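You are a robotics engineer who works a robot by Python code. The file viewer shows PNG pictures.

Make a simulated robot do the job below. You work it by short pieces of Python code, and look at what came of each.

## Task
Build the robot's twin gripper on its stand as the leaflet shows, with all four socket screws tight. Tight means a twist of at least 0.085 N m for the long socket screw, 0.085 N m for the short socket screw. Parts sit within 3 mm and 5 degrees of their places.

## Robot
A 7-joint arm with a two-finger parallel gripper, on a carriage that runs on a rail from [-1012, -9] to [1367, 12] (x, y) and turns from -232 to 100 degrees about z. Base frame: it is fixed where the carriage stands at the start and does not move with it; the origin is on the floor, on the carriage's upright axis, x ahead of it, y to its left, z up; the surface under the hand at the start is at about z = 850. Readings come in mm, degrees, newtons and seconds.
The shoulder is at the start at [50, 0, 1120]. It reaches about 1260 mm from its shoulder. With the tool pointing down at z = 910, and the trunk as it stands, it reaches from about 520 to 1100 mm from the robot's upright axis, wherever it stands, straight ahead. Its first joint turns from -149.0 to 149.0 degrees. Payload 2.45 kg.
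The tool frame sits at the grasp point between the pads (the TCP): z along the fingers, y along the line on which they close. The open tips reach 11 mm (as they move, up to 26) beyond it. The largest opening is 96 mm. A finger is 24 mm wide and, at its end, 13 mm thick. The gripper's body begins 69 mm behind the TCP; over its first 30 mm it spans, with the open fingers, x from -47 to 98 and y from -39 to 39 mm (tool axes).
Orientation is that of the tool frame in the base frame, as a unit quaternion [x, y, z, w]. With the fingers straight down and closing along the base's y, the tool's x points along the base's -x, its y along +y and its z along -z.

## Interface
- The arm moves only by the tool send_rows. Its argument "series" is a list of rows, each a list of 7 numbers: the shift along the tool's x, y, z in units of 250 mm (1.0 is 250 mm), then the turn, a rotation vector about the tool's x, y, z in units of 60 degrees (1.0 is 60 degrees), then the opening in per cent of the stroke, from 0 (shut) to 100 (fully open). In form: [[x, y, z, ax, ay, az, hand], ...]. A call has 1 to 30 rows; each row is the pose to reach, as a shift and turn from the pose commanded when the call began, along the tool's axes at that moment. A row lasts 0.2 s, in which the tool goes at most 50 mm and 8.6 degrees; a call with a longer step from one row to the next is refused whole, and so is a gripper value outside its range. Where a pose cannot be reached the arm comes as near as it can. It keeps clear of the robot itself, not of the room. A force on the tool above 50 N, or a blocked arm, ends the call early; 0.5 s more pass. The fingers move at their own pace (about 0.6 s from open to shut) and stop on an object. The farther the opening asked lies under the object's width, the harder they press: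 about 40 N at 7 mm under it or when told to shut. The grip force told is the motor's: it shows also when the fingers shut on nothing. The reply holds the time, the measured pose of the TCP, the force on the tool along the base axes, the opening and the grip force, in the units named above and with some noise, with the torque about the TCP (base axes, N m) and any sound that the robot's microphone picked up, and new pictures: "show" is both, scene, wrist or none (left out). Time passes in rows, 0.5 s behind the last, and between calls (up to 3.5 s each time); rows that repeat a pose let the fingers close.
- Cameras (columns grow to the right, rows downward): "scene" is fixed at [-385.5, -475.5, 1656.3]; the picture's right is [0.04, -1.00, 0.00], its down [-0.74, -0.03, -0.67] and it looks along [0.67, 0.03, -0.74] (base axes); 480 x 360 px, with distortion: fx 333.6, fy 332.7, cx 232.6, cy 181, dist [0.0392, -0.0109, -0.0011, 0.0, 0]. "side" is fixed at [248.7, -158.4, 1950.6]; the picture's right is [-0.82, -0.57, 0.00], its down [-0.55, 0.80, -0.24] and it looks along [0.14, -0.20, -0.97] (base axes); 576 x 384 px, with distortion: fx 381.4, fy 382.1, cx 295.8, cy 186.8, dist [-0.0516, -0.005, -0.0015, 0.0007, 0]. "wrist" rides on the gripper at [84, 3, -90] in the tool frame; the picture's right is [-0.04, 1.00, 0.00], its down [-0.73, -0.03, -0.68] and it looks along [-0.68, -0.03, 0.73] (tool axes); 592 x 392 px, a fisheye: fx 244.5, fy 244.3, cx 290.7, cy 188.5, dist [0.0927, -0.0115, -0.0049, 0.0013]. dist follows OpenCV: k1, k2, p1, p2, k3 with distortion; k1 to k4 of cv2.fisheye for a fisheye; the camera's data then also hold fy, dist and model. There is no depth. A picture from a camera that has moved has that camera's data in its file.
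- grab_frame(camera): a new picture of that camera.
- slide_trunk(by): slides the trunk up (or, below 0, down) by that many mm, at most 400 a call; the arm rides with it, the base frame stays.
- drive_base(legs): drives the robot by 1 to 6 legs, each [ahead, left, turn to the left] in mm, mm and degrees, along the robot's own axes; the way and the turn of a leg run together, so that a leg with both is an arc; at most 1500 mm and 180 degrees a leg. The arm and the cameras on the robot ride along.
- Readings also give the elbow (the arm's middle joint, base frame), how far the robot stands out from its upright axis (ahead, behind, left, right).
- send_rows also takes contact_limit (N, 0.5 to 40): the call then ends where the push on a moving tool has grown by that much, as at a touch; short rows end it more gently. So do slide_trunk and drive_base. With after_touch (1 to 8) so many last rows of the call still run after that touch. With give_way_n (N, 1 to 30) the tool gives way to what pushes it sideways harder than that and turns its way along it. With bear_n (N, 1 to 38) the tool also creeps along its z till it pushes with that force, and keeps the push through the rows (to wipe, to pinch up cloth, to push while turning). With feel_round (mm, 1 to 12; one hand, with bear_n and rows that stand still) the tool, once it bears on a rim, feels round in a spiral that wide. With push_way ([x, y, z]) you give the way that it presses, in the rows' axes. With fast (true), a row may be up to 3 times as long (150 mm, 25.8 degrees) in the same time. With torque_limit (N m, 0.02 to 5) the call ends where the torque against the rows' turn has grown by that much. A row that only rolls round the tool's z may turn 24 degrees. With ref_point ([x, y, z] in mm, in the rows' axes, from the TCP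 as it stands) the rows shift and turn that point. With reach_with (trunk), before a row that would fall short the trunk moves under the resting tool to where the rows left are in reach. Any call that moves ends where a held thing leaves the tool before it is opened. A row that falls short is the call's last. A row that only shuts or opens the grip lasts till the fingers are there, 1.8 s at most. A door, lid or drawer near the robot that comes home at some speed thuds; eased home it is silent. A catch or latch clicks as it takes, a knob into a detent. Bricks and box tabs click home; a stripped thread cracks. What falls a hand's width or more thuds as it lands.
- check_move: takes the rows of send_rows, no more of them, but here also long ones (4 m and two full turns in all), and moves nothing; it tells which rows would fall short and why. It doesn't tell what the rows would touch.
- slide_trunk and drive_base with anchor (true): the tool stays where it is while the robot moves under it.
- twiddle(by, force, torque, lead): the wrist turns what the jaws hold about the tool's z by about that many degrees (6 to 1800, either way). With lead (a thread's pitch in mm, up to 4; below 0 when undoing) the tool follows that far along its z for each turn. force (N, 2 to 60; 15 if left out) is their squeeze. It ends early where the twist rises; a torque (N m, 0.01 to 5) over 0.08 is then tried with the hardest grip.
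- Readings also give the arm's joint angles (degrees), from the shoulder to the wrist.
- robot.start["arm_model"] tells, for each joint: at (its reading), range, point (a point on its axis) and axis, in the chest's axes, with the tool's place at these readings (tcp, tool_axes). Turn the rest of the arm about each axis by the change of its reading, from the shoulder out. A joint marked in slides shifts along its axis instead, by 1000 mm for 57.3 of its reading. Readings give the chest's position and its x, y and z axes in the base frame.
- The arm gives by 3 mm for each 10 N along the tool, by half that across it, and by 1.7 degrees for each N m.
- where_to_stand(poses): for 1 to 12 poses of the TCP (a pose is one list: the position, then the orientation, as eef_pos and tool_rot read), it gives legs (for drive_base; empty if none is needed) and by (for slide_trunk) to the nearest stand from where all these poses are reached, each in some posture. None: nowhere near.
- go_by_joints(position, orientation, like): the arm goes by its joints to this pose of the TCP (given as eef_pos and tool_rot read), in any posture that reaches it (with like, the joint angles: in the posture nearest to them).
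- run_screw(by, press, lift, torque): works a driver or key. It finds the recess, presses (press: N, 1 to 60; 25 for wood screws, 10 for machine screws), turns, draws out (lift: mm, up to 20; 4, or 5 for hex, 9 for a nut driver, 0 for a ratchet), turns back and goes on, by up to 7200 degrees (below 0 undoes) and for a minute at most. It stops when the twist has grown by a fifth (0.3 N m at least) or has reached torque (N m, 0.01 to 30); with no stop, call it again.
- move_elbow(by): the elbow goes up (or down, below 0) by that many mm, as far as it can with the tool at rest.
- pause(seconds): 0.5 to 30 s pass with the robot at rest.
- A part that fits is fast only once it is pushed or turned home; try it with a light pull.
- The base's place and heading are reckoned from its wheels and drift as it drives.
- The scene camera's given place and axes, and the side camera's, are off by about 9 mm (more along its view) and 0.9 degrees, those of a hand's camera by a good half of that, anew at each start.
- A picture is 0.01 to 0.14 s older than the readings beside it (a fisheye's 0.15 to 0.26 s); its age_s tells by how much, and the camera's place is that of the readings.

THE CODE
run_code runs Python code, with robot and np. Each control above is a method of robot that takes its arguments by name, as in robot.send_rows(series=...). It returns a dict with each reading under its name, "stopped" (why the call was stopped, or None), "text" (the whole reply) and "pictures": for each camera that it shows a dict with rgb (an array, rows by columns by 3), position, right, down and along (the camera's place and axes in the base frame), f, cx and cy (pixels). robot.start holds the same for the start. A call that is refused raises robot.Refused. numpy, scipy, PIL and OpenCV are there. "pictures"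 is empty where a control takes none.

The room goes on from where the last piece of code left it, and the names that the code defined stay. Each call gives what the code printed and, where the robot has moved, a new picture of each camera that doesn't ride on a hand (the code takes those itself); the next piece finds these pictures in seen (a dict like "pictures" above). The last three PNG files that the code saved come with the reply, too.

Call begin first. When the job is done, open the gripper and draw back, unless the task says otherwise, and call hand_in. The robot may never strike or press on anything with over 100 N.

Request:
begin()

```text
The code runs in /workdir/runs/start0.
time: 0.0
eef_pos: [648.7, -642.1, 1187.7]
tool_rot: [0.0, 1.0, 0.0, 0.0]
wrist_force: [-0.8, 0.5, -0.2]
wrist_torque: [0.01, -0.03, -0.01]
grip_width: 96.0
grasp_force: 0.0
joint angles: [47.1, 107.9, 14.9, 11.7, 0.0, -107.9, -47.1]
elbow: [583.0, -571.8, 1377.2]
trunk travel left (down, up): [-625.0, 85.0]
robot x, y, heading: [2.5, -2.8, -0.1]
stands out: [1578.0, 1224.0, 261.0, 713.0]
chest position: [-1.0, 0.3, 1120.4]
chest axes: [[1.0, 0.0, 0.0], [0.0, 1.0, 0.0], [0.0, 0.0, 1.0]]
at 0 s; pictures: scene, side
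```

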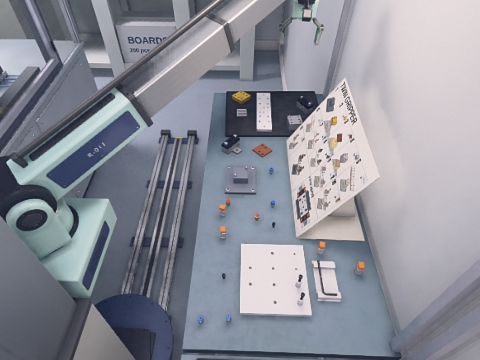

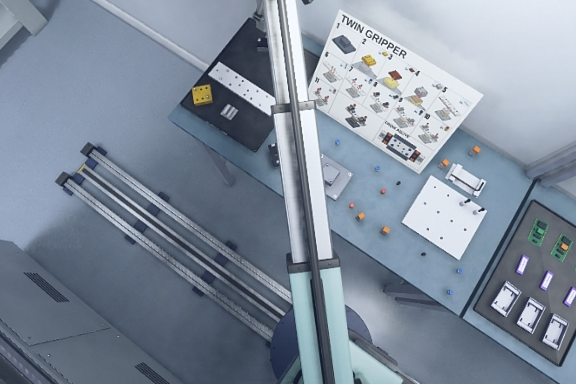

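```python
import json
from PIL import Image
import cv2
print({k:v for k,v in robot.start.items() if k!='pictures'})
r=robot.grab_frame(camera='wrist')
print(r['text'])
p=r['pictures']['wrist']
print({k:v for k,v in p.items() if k!='rgb'})
Image.fromarray(p['rgb']).resize((1184,784),Image.LANCZOS).save('w.png')
for c in ['scene','side']:
    p=robot.start['pictures'][c]
    print({k:v for k,v in p.items() if k!='rgb'})
    im=Image.fromarray(p['rgb']); im.resize((im.width*3,im.height*3),Image.LANCZOS).save(c+'.png')
```

```text
{'stopped': None, 'text': 'time: 0.0\neef_pos: [648.7, -642.1, 1187.7]\ntool_rot: [0.0, 1.0, 0.0, 0.0]\nwrist_force: [-0.8, 0.5, -0.2]\nwrist_torque: [0.01, -0.03, -0.01]\ngrip_width: 96.0\ngrasp_force: 0.0\njoint angles: [47.1, 107.9, 14.9, 11.7, 0.0, -107.9, -47.1]\nelbow: [583.0, -571.8, 1377.2]\ntrunk travel left (down, up): [-625.0, 85.0]\nrobot x, y, heading: [2.5, -2.8, -0.1]\nstands out: [1578.0, 1224.0, 261.0, 713.0]\nchest position: [-1.0, 0.3, 1120.4]\nchest axes: [[1.0, 0.0, 0.0], [0.0, 1.0, 0.0], [0.0, 0.0, 1.0]]', 'time': 0.0, 'eef_pos': [648.7, -642.1, 1187.7], 'tool_rot': [0.0, 1.0, 0.0, 0.0], 'wrist_force': [-0.8, 0.5, -0.2], 'wrist_torque': [0.01, -0.03, -0.01], 'grip_width': 96.0, 'grasp_force': 0.0, 'joint angles': [47.1, 107.9, 14.9, 11.7, 0.0, -107.9, -47.1], 'elbow': [583.0, -571.8, 1377.2], 'trunk travel left (down, up)': [-625.0, 85.0], 'robot x, y, heading': [2.5, -2.8, -0.1], 'stands out': [1578.0, 1224.0, 261.0, 713.0], 'chest position': [-1.0, 0.3, 1120.4], 'chest axes': [[1.0, 0.0, 0.0], [0.0, 1.0, 0.0], [0.0, 0.0, 1.0]], 'arm_model': {'at': [47.07, 107.91, 14.89, 11.66, 0.0, -107.91, -47.07], 'range': [[-147.0, 147.0], [38.0, 138.0], [0.0, 17.0], [0.0, 17.0], [-164.0, 164.0], [-115.0, 115.0], [-172.0, 172.0]], 'point':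 [[50.0, 0.0, -130.0], [50.0, 0.0, 0.0], [438.7, -417.9, 184.5], [583.5, -573.6, 253.2], [583.5, -573.6, 253.2], [648.3, -643.3, 283.9], [648.3, -643.3, 218.9]], 'axis': [[0.0, 0.0, -1.0], [-0.7322, -0.681, 0.0], [0.648, -0.6967, 0.3075], [0.648, -0.6967, 0.3075], [0.648, -0.6967, 0.3075], [-0.7322, -0.681, 0.0], [0.0, 0.0, -1.0]], 'slides': [False, False, True, True, False, False, False], 'tcp': [648.3, -643.3, 67.3], 'tool_axes': [[-1.0, 0.0001, 0.0], [0.0001, 1.0, 0.0], [0.0, 0.0, -1.0]]}}
taken
{'position': array([ 564.2, -640.6, 1275.9]), 'right': array([ 3.930e-02,  9.992e-01, -5.000e-04]), 'down': array([ 0.7334, -0.0285,  0.6792]), 'along': array([ 0.6786, -0.0271, -0.734 ]), 'f': 244.5, 'cx': 290.7, 'cy': 188.5, 'fy': 244.3, 'dist': array([ 0.0927, -0.0115, -0.0049,  0.0013]), 'model': 'fisheye', 'age_s': 0.187}
{'position': array([-385.5, -475.5, 1656.3]), 'right': array([ 0.0416, -0.9991,  0.    ]), 'down': array([-0.739 , -0.0308, -0.673 ]), 'along': array([ 0.6724,  0.028 , -0.7397]), 'f': 333.6, 'cx': 232.6, 'cy': 181.0, 'fy': 332.7, 'dist': array([ 0.0392, -0.0109, -0.0011,  0.    ,  0.    ]), 'model': 'radial', 'age_s': 0.022}
{'position': array([ 248.7, -158.4, 1950.6]), 'right': array([-0.8204, -0.5717,  0.    ]), 'down': array([-0.5548,  0.7961, -0.2417]), 'along': array([ 0.1382, -0.1983, -0.9704]), 'f': 381.4, 'cx': 295.8, 'cy': 186.8, 'fy': 382.1, 'dist': array([-0.0516, -0.005 , -0.0015,  0.0007,  0.    ]), 'model': 'radial', 'age_s': 0.036}
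at 0 s; pictures: w.png, scene.png, side.png
```

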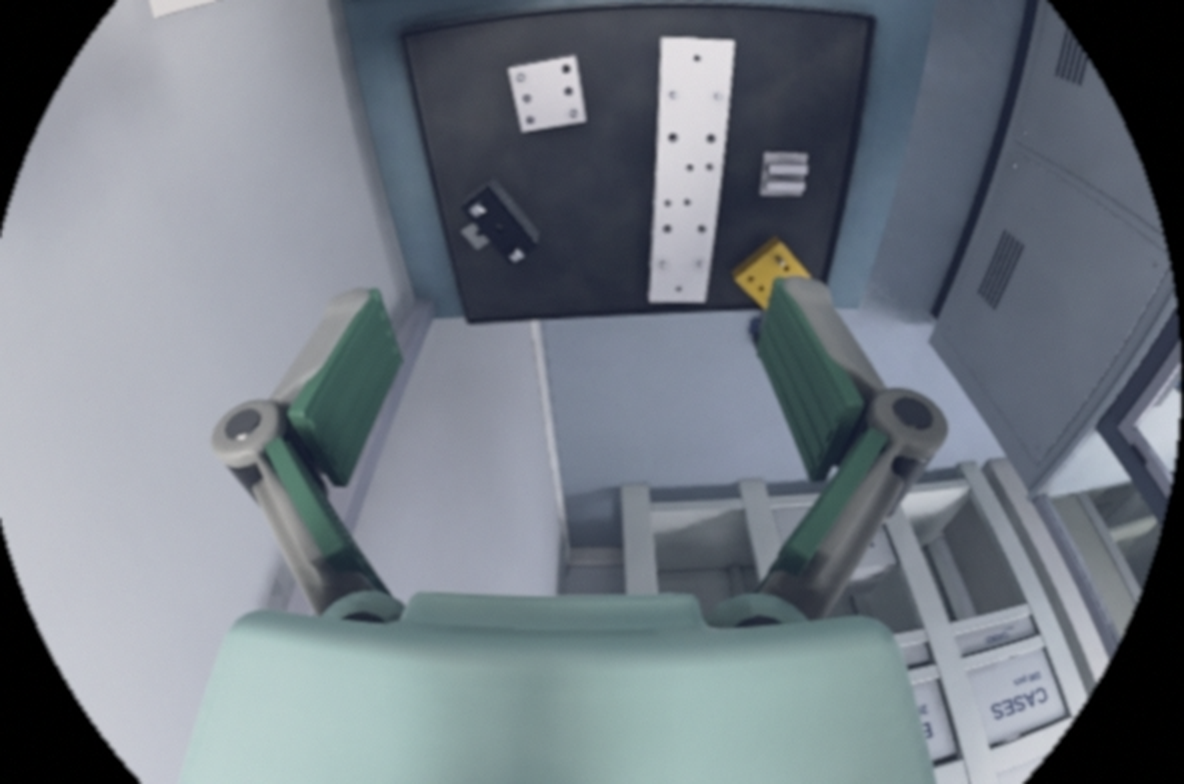

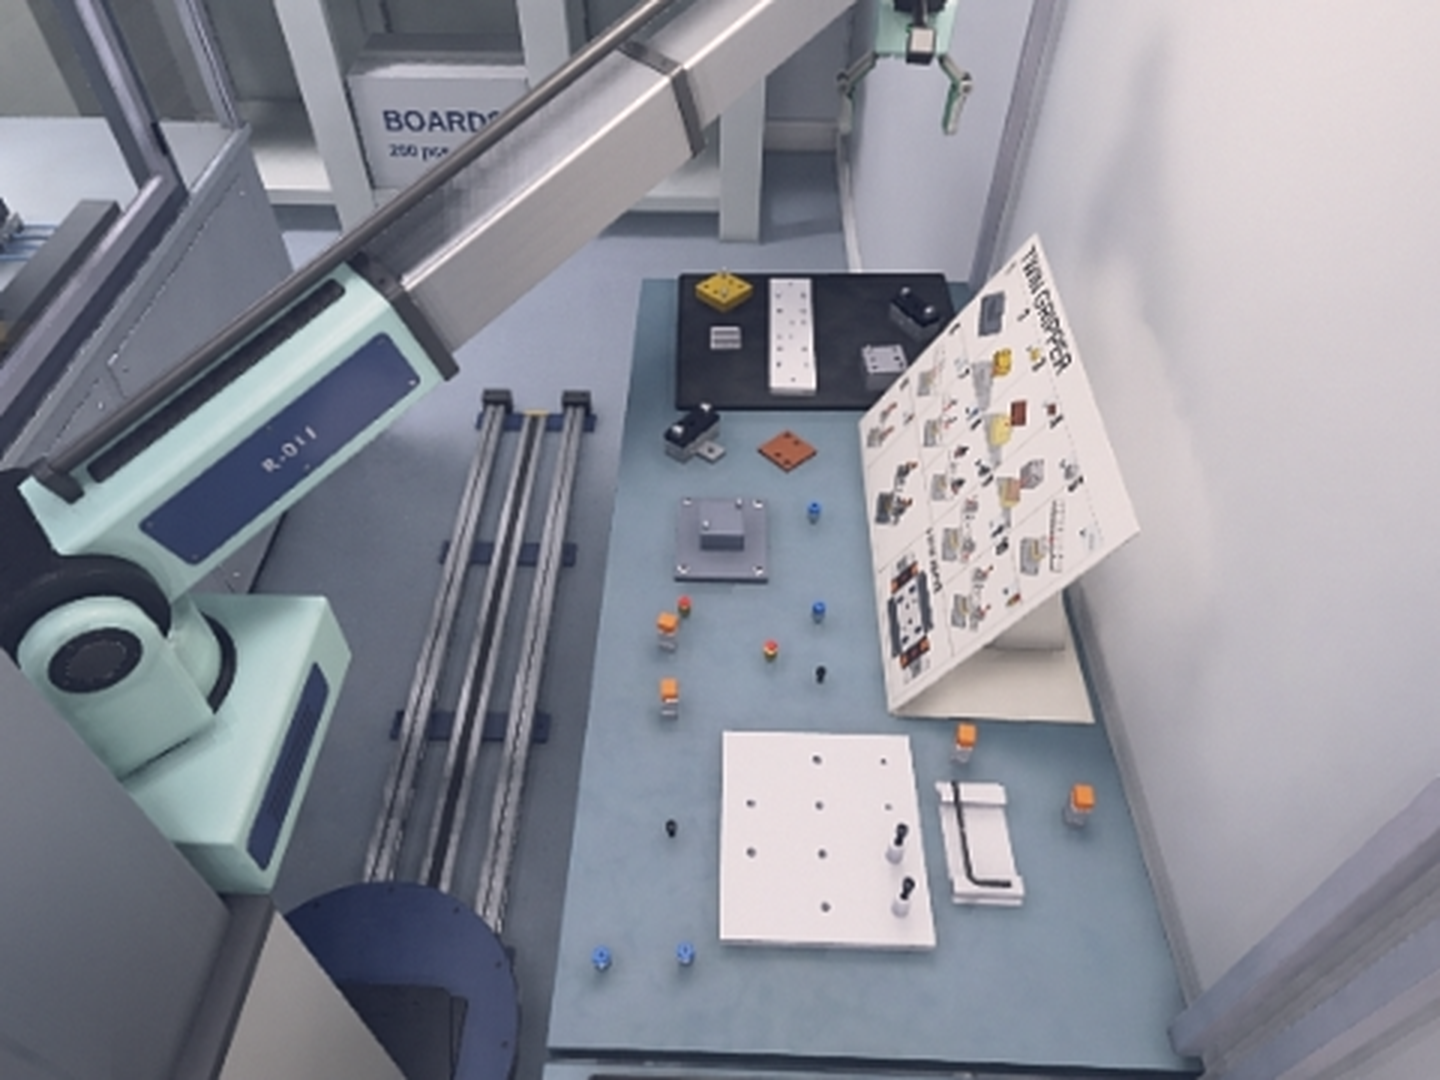

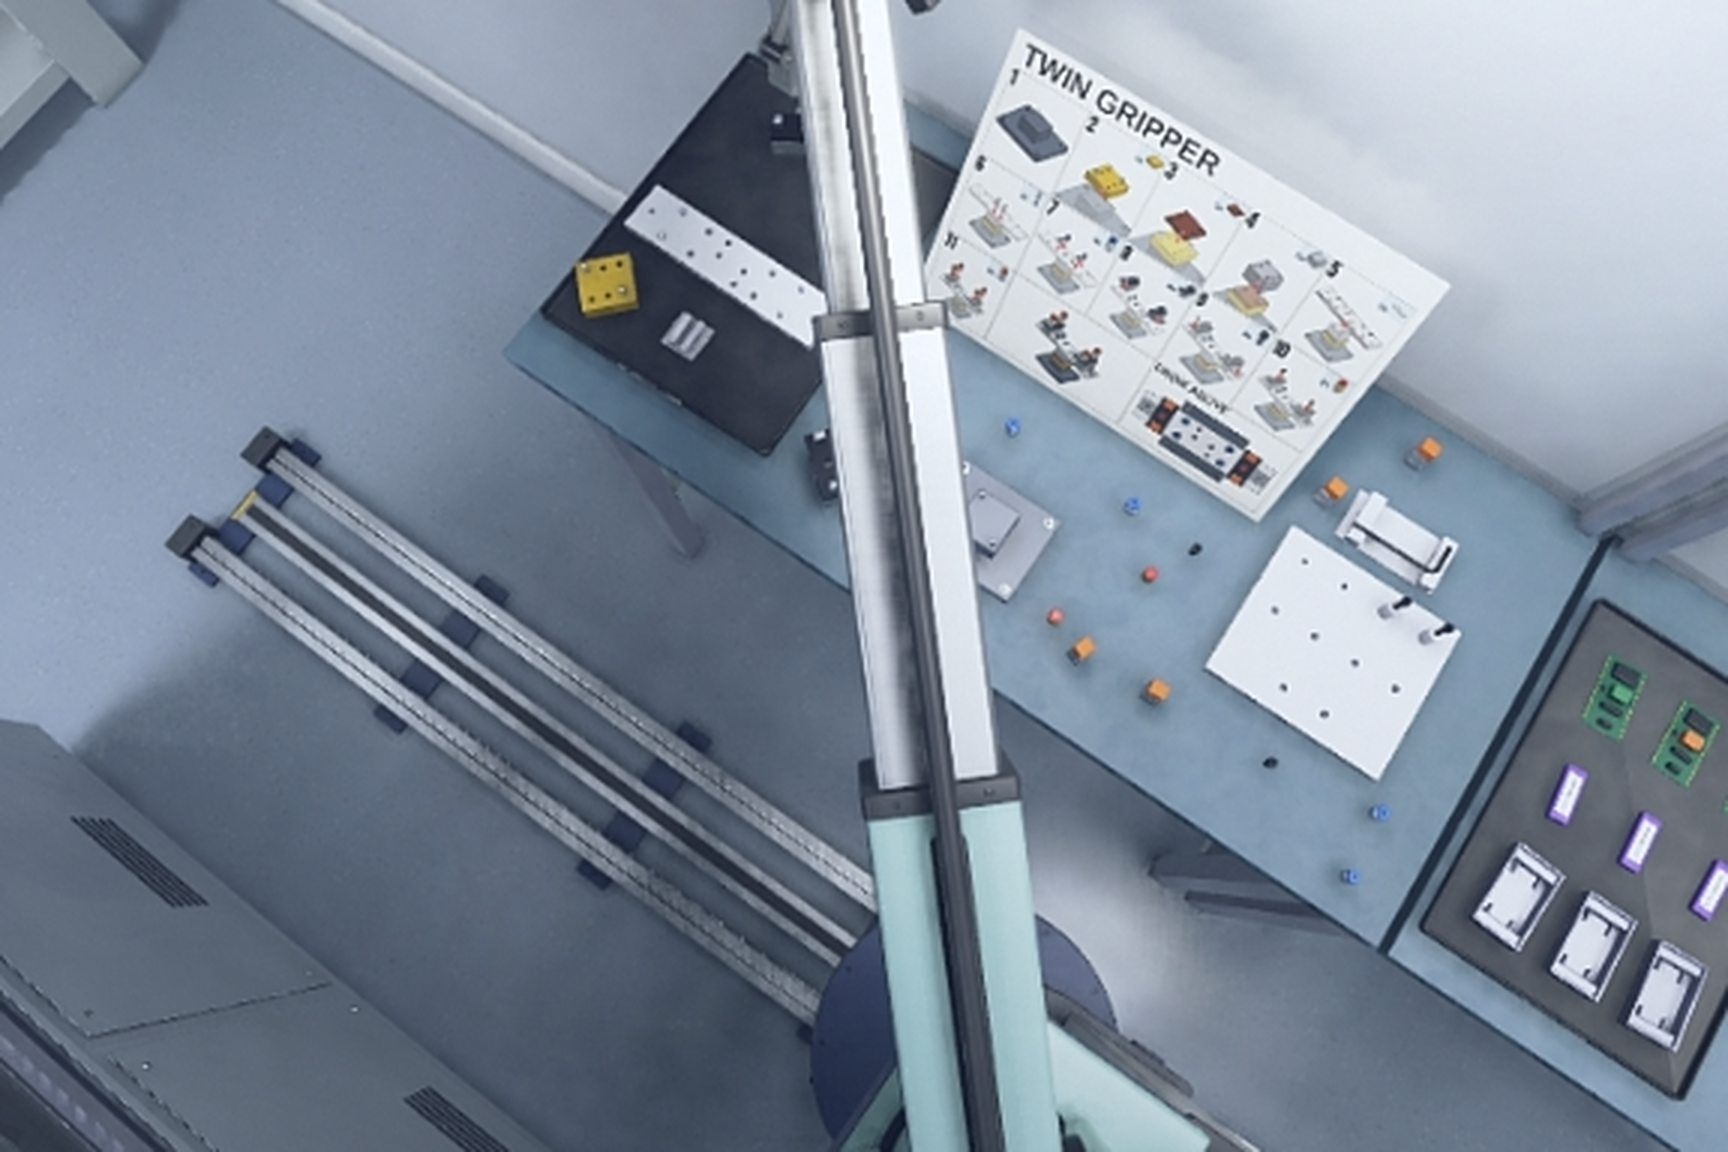

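```python
lib = r'''
import numpy as np, cv2, time, pickle
from PIL import Image, ImageDraw
from scipy.spatial.transform import Rotation as Rot, Slerp
from scipy.optimize import least_squares
np.set_printoptions(precision=2,suppress=True,linewidth=160)
def camR(p): return np.array([p['right'],p['down'],p['along']]).T
def Kmat(p): return np.array([[p['f'],0,p['cx']],[0,p['fy'],p['cy']],[0,0,1.]])
def ray(p,uv):
    uv=np.array(uv,float).reshape(-1,1,2)
    if p['model']=='fisheye':
        x=(uv[:,0,0]-p['cx'])/p['f']; y=(uv[:,0,1]-p['cy'])/p['fy']
        td=np.hypot(x,y); t=td.copy(); k=p['dist']
        for _ in range(20):
            f=t*(1+k[0]*t**2+k[1]*t**4+k[2]*t**6+k[3]*t**8)-td
            t-=f/(1+3*k[0]*t**2+5*k[1]*t**4+7*k[2]*t**6+9*k[3]*t**8)
        s=np.sin(t)/np.maximum(td,1e-9)
        d=np.stack([x*s,y*s,np.cos(t)],1)
    else:
        n=cv2.undistortPoints(uv,Kmat(p),np.array(p['dist'])).reshape(-1,2)
        d=np.c_[n,np.ones(len(n))]; d/=np.linalg.norm(d,axis=1)[:,None]
    return d@camR(p).T
def proj(p,P):
    P=np.array(P,float).reshape(-1,3); c=(P-p['position'])@camR(p)
    if p['model']=='fisheye':
        r=np.hypot(c[:,0],c[:,1]); t=np.arctan2(r,c[:,2]); k=p['dist']
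        td=t*(1+k[0]*t**2+k[1]*t**4+k[2]*t**6+k[3]*t**8); s=td/np.maximum(r,1e-9)
        return np.stack([p['cx']+p['f']*c[:,0]*s,p['cy']+p['fy']*c[:,1]*s],1)
    x=c[:,0]/c[:,2]; y=c[:,1]/c[:,2]; r2=x*x+y*y; k1,k2,p1,p2,k3=p['dist']
    q=1+k1*r2+k2*r2**2+k3*r2**3
    xd=x*q+2*p1*x*y+p2*(r2+2*x*x); yd=y*q+p1*(r2+2*y*y)+2*p2*x*y
    return np.stack([p['cx']+p['f']*xd,p['cy']+p['fy']*yd],1)
def onz(p,uv,z):
    d=ray(p,uv); o=np.array(p['position']); t=(z-o[2])/d[:,2]
    return (o+d*t[:,None]).squeeze()
def tri(obs):
    A=np.zeros((3,3)); b=np.zeros(3)
    for p,uv in obs:
        d=ray(p,uv)[0]; M=np.eye(3)-np.outer(d,d); A+=M; b+=M@p['position']
    X=np.linalg.solve(A,b)
    return X,[np.round(proj(p,X)[0]-uv,1).tolist() for p,uv in obs]
def plane_view(p,origin,ex,ey,w,h,res):
    # picture of plane: origin=center, ex right, ey down (3D unit), w,h mm, res px/mm
    W=int(w*res);H=int(h*res)
    u,v=np.meshgrid((np.arange(W)+.5-W/2)/res,(np.arange(H)+.5-H/2)/res)
    P=np.array(origin)+u[...,None]*np.array(ex)+v[...,None]*np.array(ey)
    uv=proj(p,P.reshape(-1,3)).reshape(H,W,2).astype(np.float32)
    return cv2.remap(p['rgb'],uv[...,0],uv[...,1],cv2.INTER_CUBIC)
def save(a,name,s=1):
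    im=Image.fromarray(np.clip(a,0,255).astype(np.uint8))
    if s!=1: im=im.resize((int(im.width*s),int(im.height*s)),Image.LANCZOS)
    im.save(name)
'''
open('lib1.py','w').write(lib); exec(lib)
S=robot.start['pictures']['scene']; D=robot.start['pictures']['side']
def t2(a,b): return tri([(S,(np.array(a)+.5)/3-.5),(D,(np.array(b)+.5)/3-.5)])
for n,a,b in [('leafTL',(1035,233),(1020,30)),('leafTR',(1139,529),(1449,285)),('leafBR',(891,712),(1256,520)),
 ('board1',(723,732),(1206,665)),('board2',(909,736),(1294,526)),('board3',(935,943),(1461,632)),('board4',(720,940),(1379,779)),
 ('yellow',(724,287),(605,280)),('stand',(722,520),(990,518)),('blue1',(814,509),(1012,425)),('blue2',(818,608),(1132,504)),('blue3',(685,951),(1381,812)),('blue4',(601,956),(1352,876)),
 ('red1',(685,603),(1054,616)),('red2',(771,647),(1150,573)),('or1',(667,622),(1083,647)),('or2',(669,688),(1158,689)),('or3',(966,735),(1336,488)),('or4',(1083,796),(1430,448)),
 ('blk1',(821,672),(1196,548)),('blk2',(671,826),(1271,762)),('scr1',(902,829),(1405,600)),('scr2',(909,883),(1448,627)),('tablecorner',(641,279),(503,353)),('alu',(725,336),(688,335))]:
    print(n,*t2(a,b))
```

```text
leafTL [ 542.67 -776.39 1117.25] [[0.4, -0.2], [-0.3, 0.5]]
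leafTR [ 126.98 -773.47 1122.87] [[-0.1, 0.1], [-0.0, -0.1]]
leafBR [ 129.39 -628.26  863.19] [[-1.4, 0.7], [0.4, -1.4]]
board1 [  96.91 -473.25  870.27] [[-1.5, 0.7], [0.3, -1.5]]
board2 [  96.69 -639.45  875.53] [[-1.5, 0.7], [0.4, -1.5]]
board3 [ -89.01 -638.58  882.1 ] [[-2.0, 0.9], [0.4, -1.7]]
board4 [ -92.11 -474.03  875.46] [[-2.4, 1.1], [0.3, -2.2]]
yellow [ 822.25 -460.13  862.35] [[-0.1, 0.1], [-0.0, -0.1]]
stand [ 344.74 -468.06  890.43] [[-0.5, 0.3], [0.1, -0.6]]
blue1 [ 382.   -567.18  872.63] [[-0.7, 0.4], [0.2, -0.8]]
blue2 [ 239.71 -565.1   876.87] [[-1.0, 0.5], [0.2, -1.0]]
blue3 [-105.23 -446.97  884.51] [[-2.8, 1.3], [0.3, -2.5]]
blue4 [-111.27 -382.88  882.89] [[-3.3, 1.5], [0.2, -2.9]]
red1 [ 242.89 -430.51  872.68] [[-1.7, 0.8], [0.4, -1.8]]
red2 [ 188.97 -517.05  877.13] [[-1.4, 0.7], [0.3, -1.5]]
or1 [ 204.3  -415.96  890.99] [[-1.5, 0.7], [0.3, -1.6]]
or2 [ 125.91 -422.28  894.26] [[-1.8, 0.8], [0.3, -1.9]]
or3 [  85.11 -684.36  900.15] [[-1.2, 0.6], [0.3, -1.1]]
or4 [  28.98 -770.91  904.72] [[-1.1, 0.5], [0.3, -0.9]]
blk1 [ 164.63 -564.79  873.55] [[-1.2, 0.6], [0.3, -1.2]]
blk2 [   0.46 -430.2   875.17] [[-2.4, 1.1], [0.3, -2.3]]
scr1 [ -17.72 -615.28  924.44] [[-1.6, 0.7], [0.4, -1.4]]
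scr2 [ -62.5  -615.28  927.08] [[-1.9, 0.9], [0.4, -1.6]]
tablecorner [ 870.79 -338.82  840.23] [[-0.2, 0.2], [0.0, -0.3]]
alu [ 714.69 -462.94  857.17] [[-0.4, 0.3], [0.1, -0.6]]
at 0 s; pictures: none, as the robot has not moved
```

```python
lib2 = r'''
def Rdown(psi,tilt=0,side=0):
    a=np.radians(psi); x=np.array([np.cos(a),np.sin(a),0]); z=np.array([0,0,-1.]); R=Rot.from_matrix(np.c_[x,np.cross(z,x),z])
    return R*Rot.from_rotvec([0,-np.radians(tilt),0])*Rot.from_rotvec([np.radians(side),0,0])
def upd(r):
    ST['r']=r; ST['mp']=np.array(r['eef_pos']); ST['mR']=Rot.from_quat(r['tool_rot'])
    return r
def sync():
    ST['p']=ST['mp'].copy(); ST['R']=ST['mR']
def brief(r=None):
    r=r or ST['r']; R=Rot.from_quat(r['tool_rot']).as_matrix()
    known=('time','eef_pos','tool_rot','wrist_force','wrist_torque','grip_width','grasp_force','joint angles','elbow','trunk travel','robot x','stands out','chest')
    extra=[l for l in r['text'].split('\n') if not l.startswith(known)]
    print('t%.0f'%r['time'],'pos',r['eef_pos'],'psi %.1f'%np.degrees(np.arctan2(R[1,0],R[0,0])),'z',np.round(R[:2,2],3).tolist(),'F',r['wrist_force'],'T',r['wrist_torque'],'w',r['grip_width'],r['grasp_force'],'| stop:',r['stopped'],extra)
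def mkrows(poses,g):
    p0,R0=ST['p'],ST['R']; rows=[]
    for i,(p,R) in enumerate(poses):
        gi=g[i] if np.ndim(g) else g
        rows.append([float(v) for v in list(R0.inv().apply(np.array(p)-p0)/250)+list(np.degrees((R0.inv()*R).as_rotvec())/60)+[gi]])
    return rows
def path(p,R,step=40,astep=7,ease=True):
    p0,R0=ST['p'],ST['R']; rv=(R0.inv()*R).as_rotvec()
    n=max(1,int(np.ceil(max(np.linalg.norm(p-p0)/step,np.degrees(np.linalg.norm(rv))/astep))))
    ts=list(np.arange(1,n+1)/n)
    if ease and n>=2: ts=[0.35/n]+[(i)/n for i in range(1,n)]+[1-0.35/n,1.]
    return [(p0+(p-p0)*t,R0*Rot.from_rotvec(rv*t)) for t in ts]
def go(p=None,R=None,g=None,step=40,astep=7,hold=0,quiet=False,check=True,**kw):
    p=ST['p'].copy() if p is None else np.array(p,float); R=ST['R'] if R is None else R
    if g is not None: ST['g']=float(g)
    ps=path(p,R,step,astep)+[(p,R)]*hold
    while ps:
        ch,ps=ps[:30],ps[30:]
        r=upd(robot.send_rows(series=mkrows(ch,ST['g']),**kw))
        if r['stopped'] or 'short' in r['text']:
            sync(); brief(); return r
        ST['p'],ST['R']=ch[-1][0].copy(),ch[-1][1]
        if 'bear_n' in kw or 'give_way_n' in kw: sync()
    if not quiet: brief()
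    return r
def rel(dx=0,dy=0,dz=0,**kw): return go(ST['p']+np.array([dx,dy,dz]),**kw)
def chk(p,R):
    r=robot.check_move(series=mkrows([(np.array(p,float),R)],ST['g'])); return r['text']
def grip(w,n=1,quiet=False):
    ST['g']=float(np.clip(w/96*100,0,100))
    r=upd(robot.send_rows(series=[[0,0,0,0,0,0,ST['g']]]*n))
    if not quiet: brief()
    return r
def shot(n=1,cam='wrist'):
    ps=[robot.grab_frame(camera=cam)['pictures'][cam] for _ in range(n)]
    p=dict(ps[-1]); p['rgb']=np.mean([q['rgb'].astype(np.float32) for q in ps],0)
    for k in ('position','right','down','along'): p[k]=np.mean([q[k] for q in ps],0)
    p['tp']=ST['mp'].copy(); p['tR']=ST['mR']; p['cp']=ST['p'].copy(); p['cR']=ST['R']; p['w']=ST['r']['grip_width']; p['j']=ST['r'].get('joint angles')
    return p
'''
open('lib2.py','w').write(lib2); exec(lib2)
ST={}; upd(robot.start); ST['p']=np.array([648.7,-642.1,1187.7]); ST['R']=Rdown(180); ST['g']=100.
print(chk([335,-540,1190],Rdown(90)))
go([560,-560,1200],Rdown(135))
go([335,-560,1190],Rdown(90))
print(chk([335,-610,1040],Rdown(90,37)), Rdown(90,37).as_matrix())
p=shot(); save(p['rgb'],'w.png',2)
```

```text
every row is in reach
t2 pos [559.2, -561.3, 1201.2] psi 135.2 z [0.004, -0.002] F [-0.5, -0.5, -0.2] T [0.0, -0.04, 0.0] w 96.0 0.1 | stop: None ["joints allow a turn about the tool's z of: [170.0, -170.0]"]
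t5 pos [333.4, -561.1, 1189.7] psi 90.2 z [-0.001, -0.004] F [-0.8, -0.4, 0.0] T [0.01, 0.0, -0.02] w 96.0 0.2 | stop: None ["joints allow a turn about the tool's z of: [140.0, -190.0]"]
every row is in reach [[ 0.   1.   0. ]
 [ 0.8  0.  -0.6]
 [-0.6  0.  -0.8]]
at 5 s; pictures: scene, side, w.png
```

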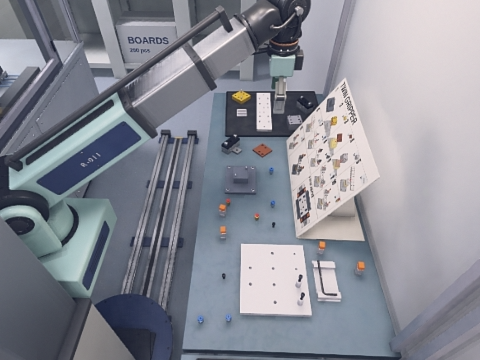

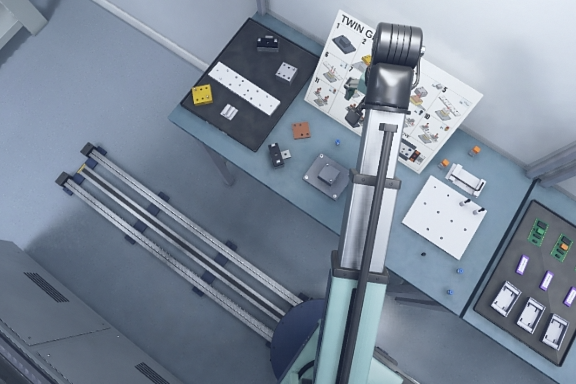

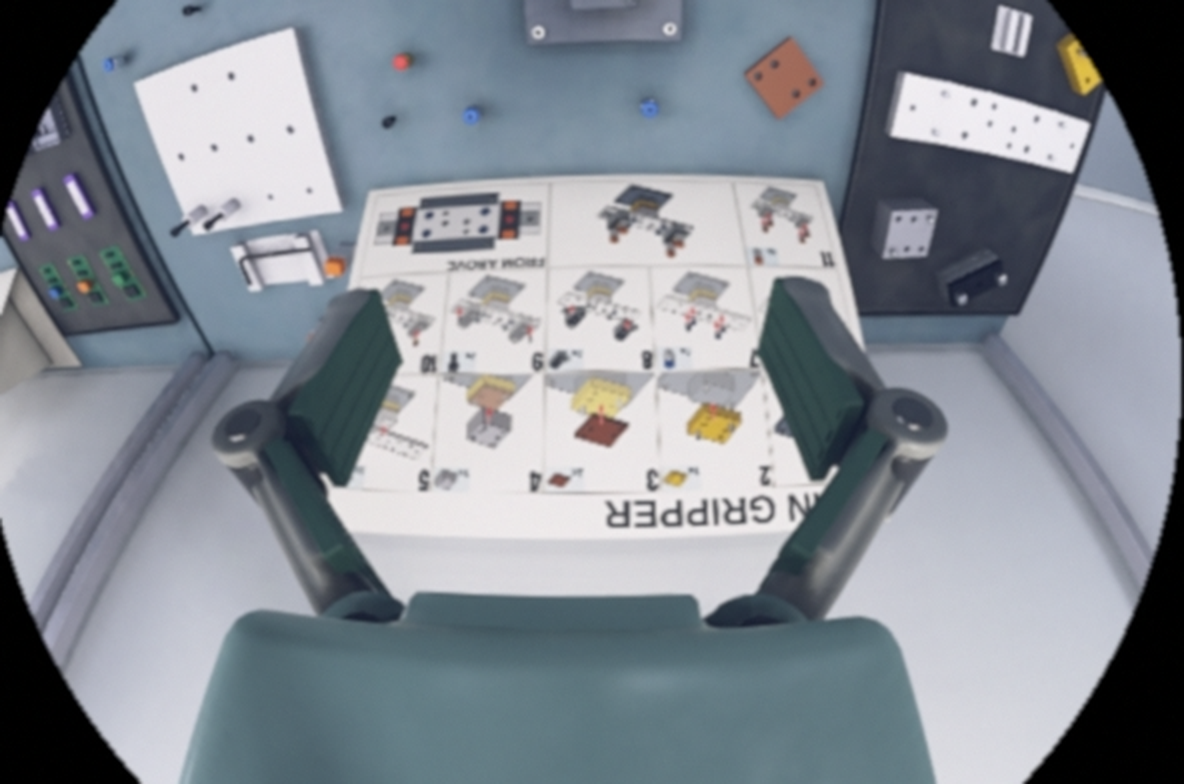

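```python
P0=shot(3)
go([335,-590,1080],Rdown(90,30),hold=2)
P1=shot(4); save(P1['rgb'],'w.png',2)
print(P1['position'],P1['along'],P1['right'])
print(ST['mR'].inv().apply(P1['position']-ST['mp']), ST['mR'].inv().apply(P1['along']))
for i in range(4):
    r=robot.grab_frame(camera='wrist'); print(r.keys(), r['pictures']['wrist']['position'])
```

```text
t6 pos [336.6, -591.7, 1079.7] psi 89.6 z [0.001, -0.5] F [1.0, -1.2, 0.5] T [-0.02, 0.04, 0.02] w 96.0 0.0 | stop: None ['mean force: [0.2, -0.31, -0.37]', "joints allow a turn about the tool's z of: [140.0, -200.0]"]
[ 337.6 -474.4 1115.5] [-0.03 -0.95 -0.3 ] [ 1.   -0.04  0.02]
[ 83.69   0.6  -89.65] [-0.68 -0.03  0.73]
dict_keys(['stopped', 'text', 'taken', 'pictures']) [ 337.6 -474.4 1115.5]
dict_keys(['stopped', 'text', 'taken', 'pictures']) [ 337.6 -474.4 1115.5]
dict_keys(['stopped', 'text', 'taken', 'pictures']) [ 337.6 -474.4 1115.5]
dict_keys(['stopped', 'text', 'taken', 'pictures']) [ 337.6 -474.4 1115.5]
at 6 s; pictures: scene, side, w.png
```

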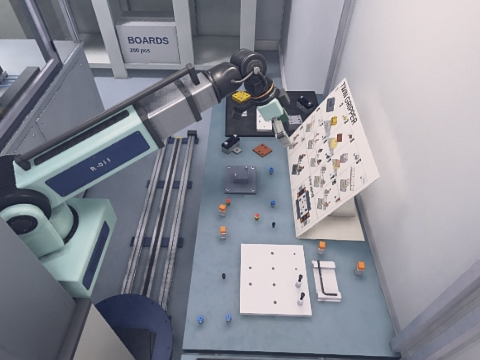

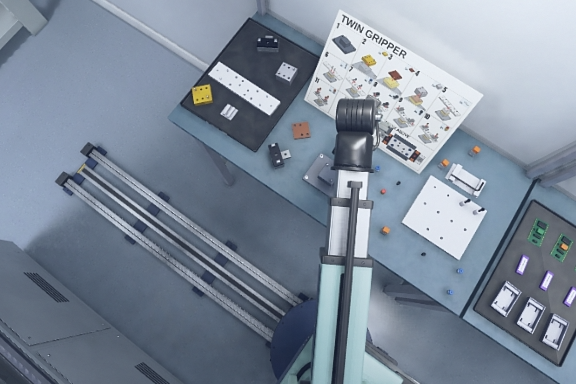

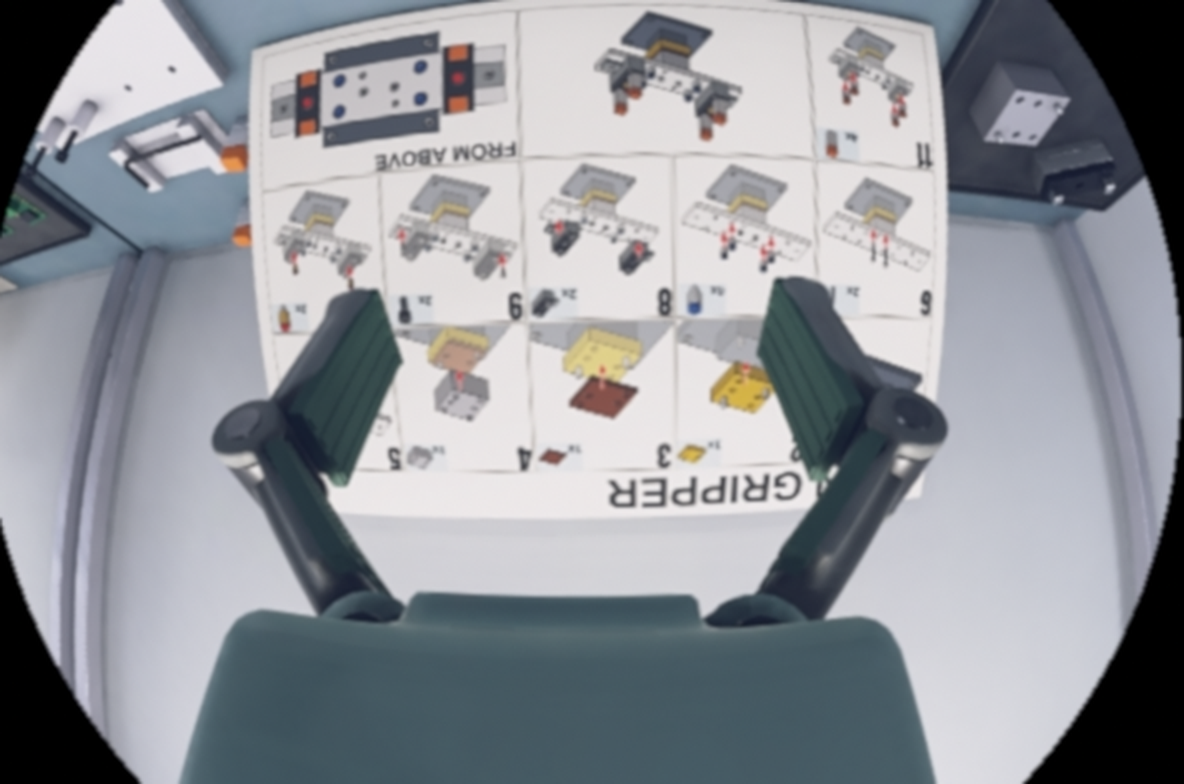

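```python
h=lambda a,s=2:(np.array(a)+.5)/s-.5
pts=[]
for a,b in [((370,190),(251,47)),((824,180),(935,27)),((544,370),(527,321)),((547,267),(522,158)),((652,267),(672,155)),((542,492),(532,471))]:
    X,e=tri([(P0,h(a)),(P1,h(b))]); print(X,e); pts.append(X)
pts=np.array(pts); c=pts.mean(0); n=np.linalg.svd(pts-c)[2][2]; print(c,n*100)
```

```text
[ 125.39 -631.1   837.97] [[0.3, 0.1], [-0.5, -0.1]]
[ 561.77 -632.87  841.06] [[0.2, -0.4], [-0.4, 0.4]]
[ 298.67 -722.79 1004.1 ] [[1.0, -0.0], [-1.4, 0.1]]
[ 299.95 -680.19  923.95] [[0.8, -0.0], [-1.2, 0.1]]
[ 385.15 -684.31  921.86] [[-0.4, -0.0], [0.6, 0.1]]
[ 296.28 -769.9  1081.94] [[0.6, -0.0], [-0.7, 0.1]]
[ 327.87 -686.86  935.15] [ -0.3  -87.1  -49.12]
at 6 s; pictures: none, as the robot has not moved
```

```python
Ln=np.array([0.003,0.871,0.491]); Lu=np.array([0,-0.491,0.871]); Lc=np.array([343,-686.86,935.15])
def Lpt(x,z): 
    s=(z-Lc[2])/Lu[2]; q=Lc+Lu*s; q[0]=x; return q
LS={}
def scan(x,z,gap=42):
    go(Lpt(x,z)+Lu*20+Ln*gap,Rdown(90,30),hold=3,step=25,quiet=True)
    p=shot(6); LS[(x,z)]=p
    return plane_view(p,Lpt(x,z),[-1,0,0],-Lu,180,110,8)
a=scan(465,1043,50); brief(); save(a,'a.png')
a=scan(343,1043,50); brief(); save(a,'b.png')
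a=scan(218,1043,50); brief(); save(a,'c.png')
```

```text
t9 pos [465.0, -715.4, 1084.2] psi 89.6 z [-0.001, -0.5] F [0.1, -0.6, -0.5] T [0.0, 0.01, -0.02] w 96.0 0.1 | stop: None ['mean force: [-0.01, 0.46, 0.41]', "joints allow a turn about the tool's z of: [130.0, -200.0]"]
t11 pos [344.0, -714.8, 1083.4] psi 89.6 z [-0.001, -0.5] F [0.4, -1.0, 0.0] T [0.01, -0.04, -0.01] w 96.0 0.2 | stop: None ['mean force: [-0.26, -0.06, -0.18]', "joints allow a turn about the tool's z of: [140.0, -190.0]"]
t13 pos [217.6, -714.8, 1082.8] psi 89.6 z [-0.001, -0.5] F [0.5, -0.3, -0.7] T [-0.02, -0.02, 0.03] w 96.0 0.0 | stop: None ['mean force: [-0.43, -0.08, 0.09]', "joints allow a turn about the tool's z of: [150.0, -180.0]"]
at 13 s; pictures: scene, side, a.png, b.png, c.png
```

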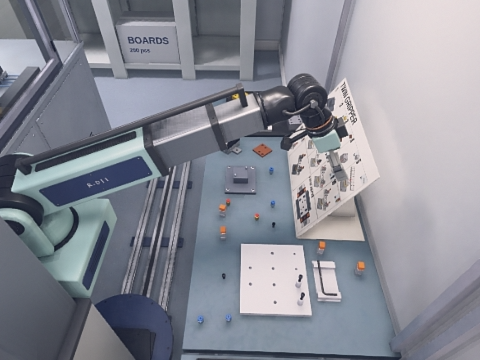

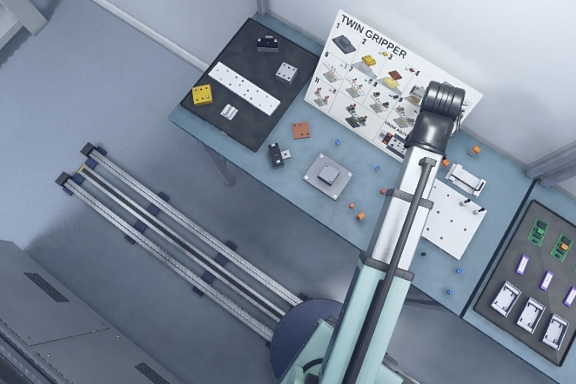

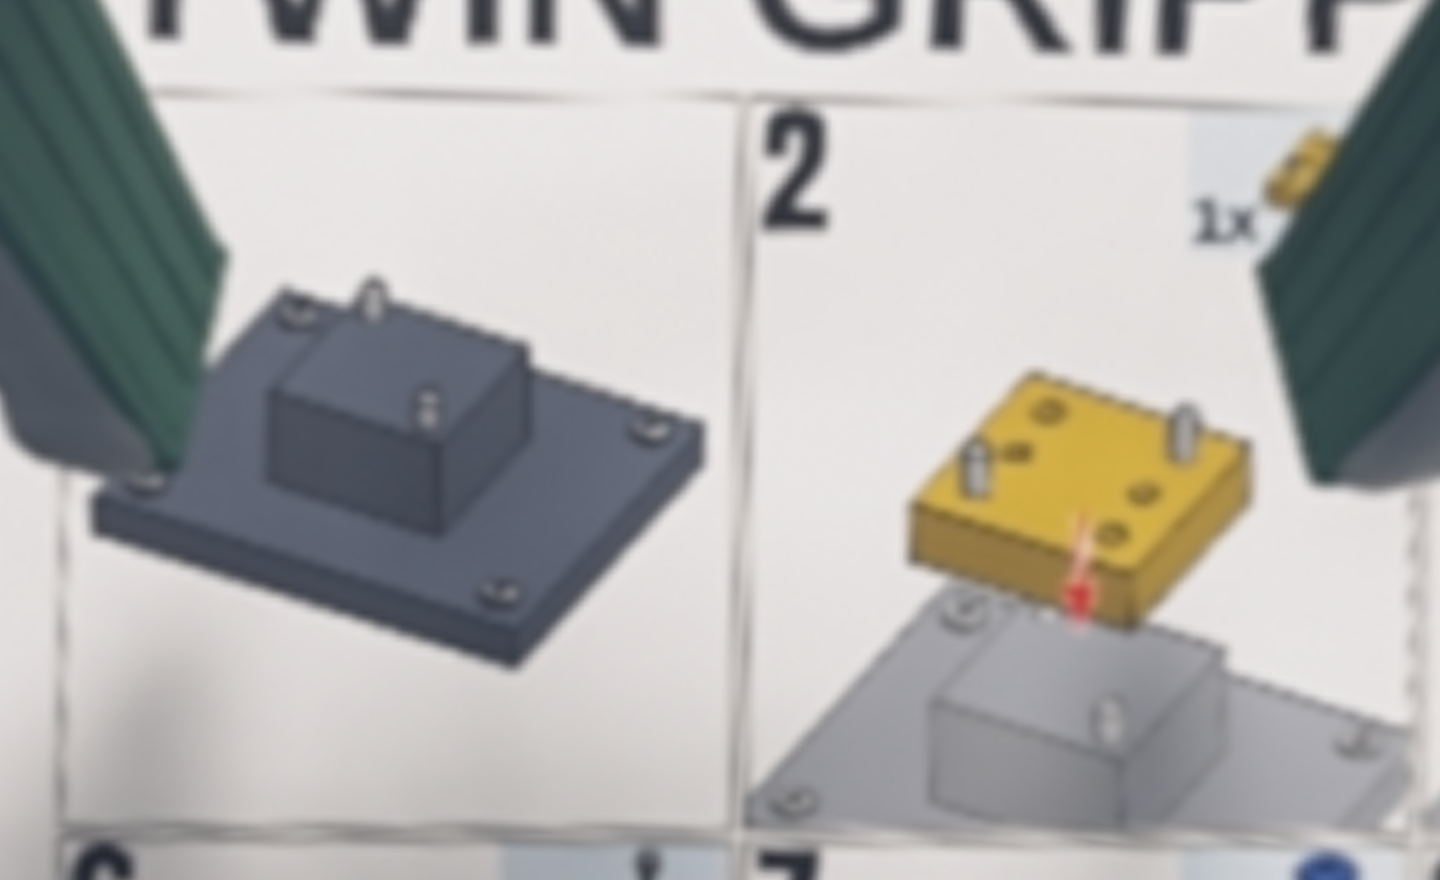

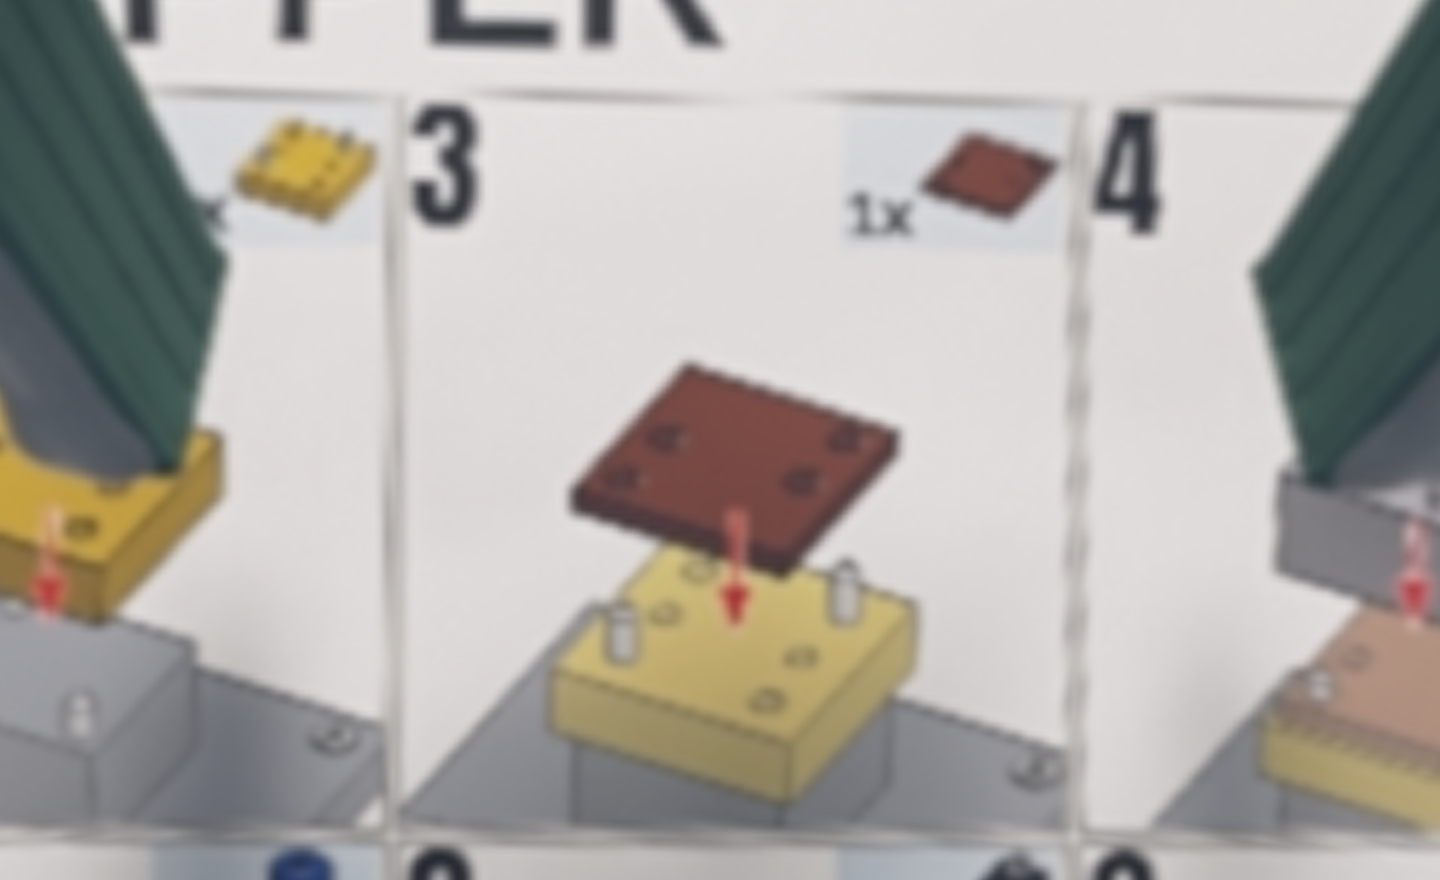

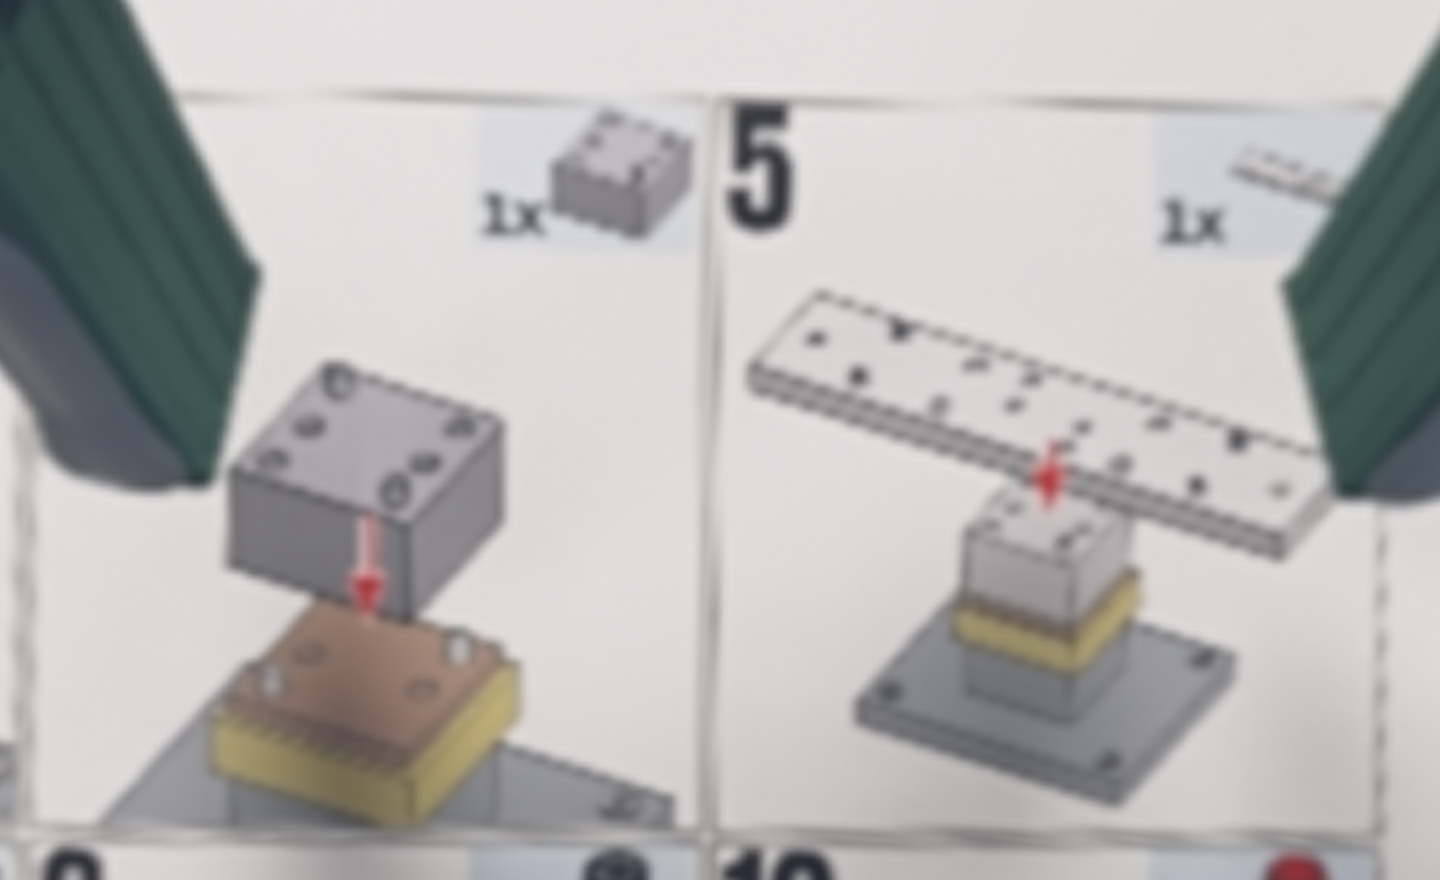

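```python
def scan2(x,z,gap=34,w=96):
    go(Lpt(x,z)+Lu*28+Ln*gap,Rdown(90,30),hold=3,step=25,quiet=True)
    p=shot(6); LS[(x,z)]=p
    return plane_view(p,Lpt(x,z),[-1,0,0],-Lu,w,100,8)
ims=[scan2(x,963) for x in (176,260,345,430,514)]
brief()
save(np.hstack([ims[4],ims[3]]),'a.png'); save(np.hstack([ims[2],ims[1]]),'b.png'); save(ims[0],'c.png')
```

```text
t23 pos [514.2, -686.9, 1002.5] psi 89.6 z [-0.001, -0.5] F [0.1, 0.2, -0.7] T [0.02, 0.0, -0.03] w 96.0 0.1 | stop: None ['mean force: [0.08, -0.14, -0.16]', "joints allow a turn about the tool's z of: [130.0, -210.0]"]
at 23 s; pictures: scene, side, a.png, b.png, c.png
```

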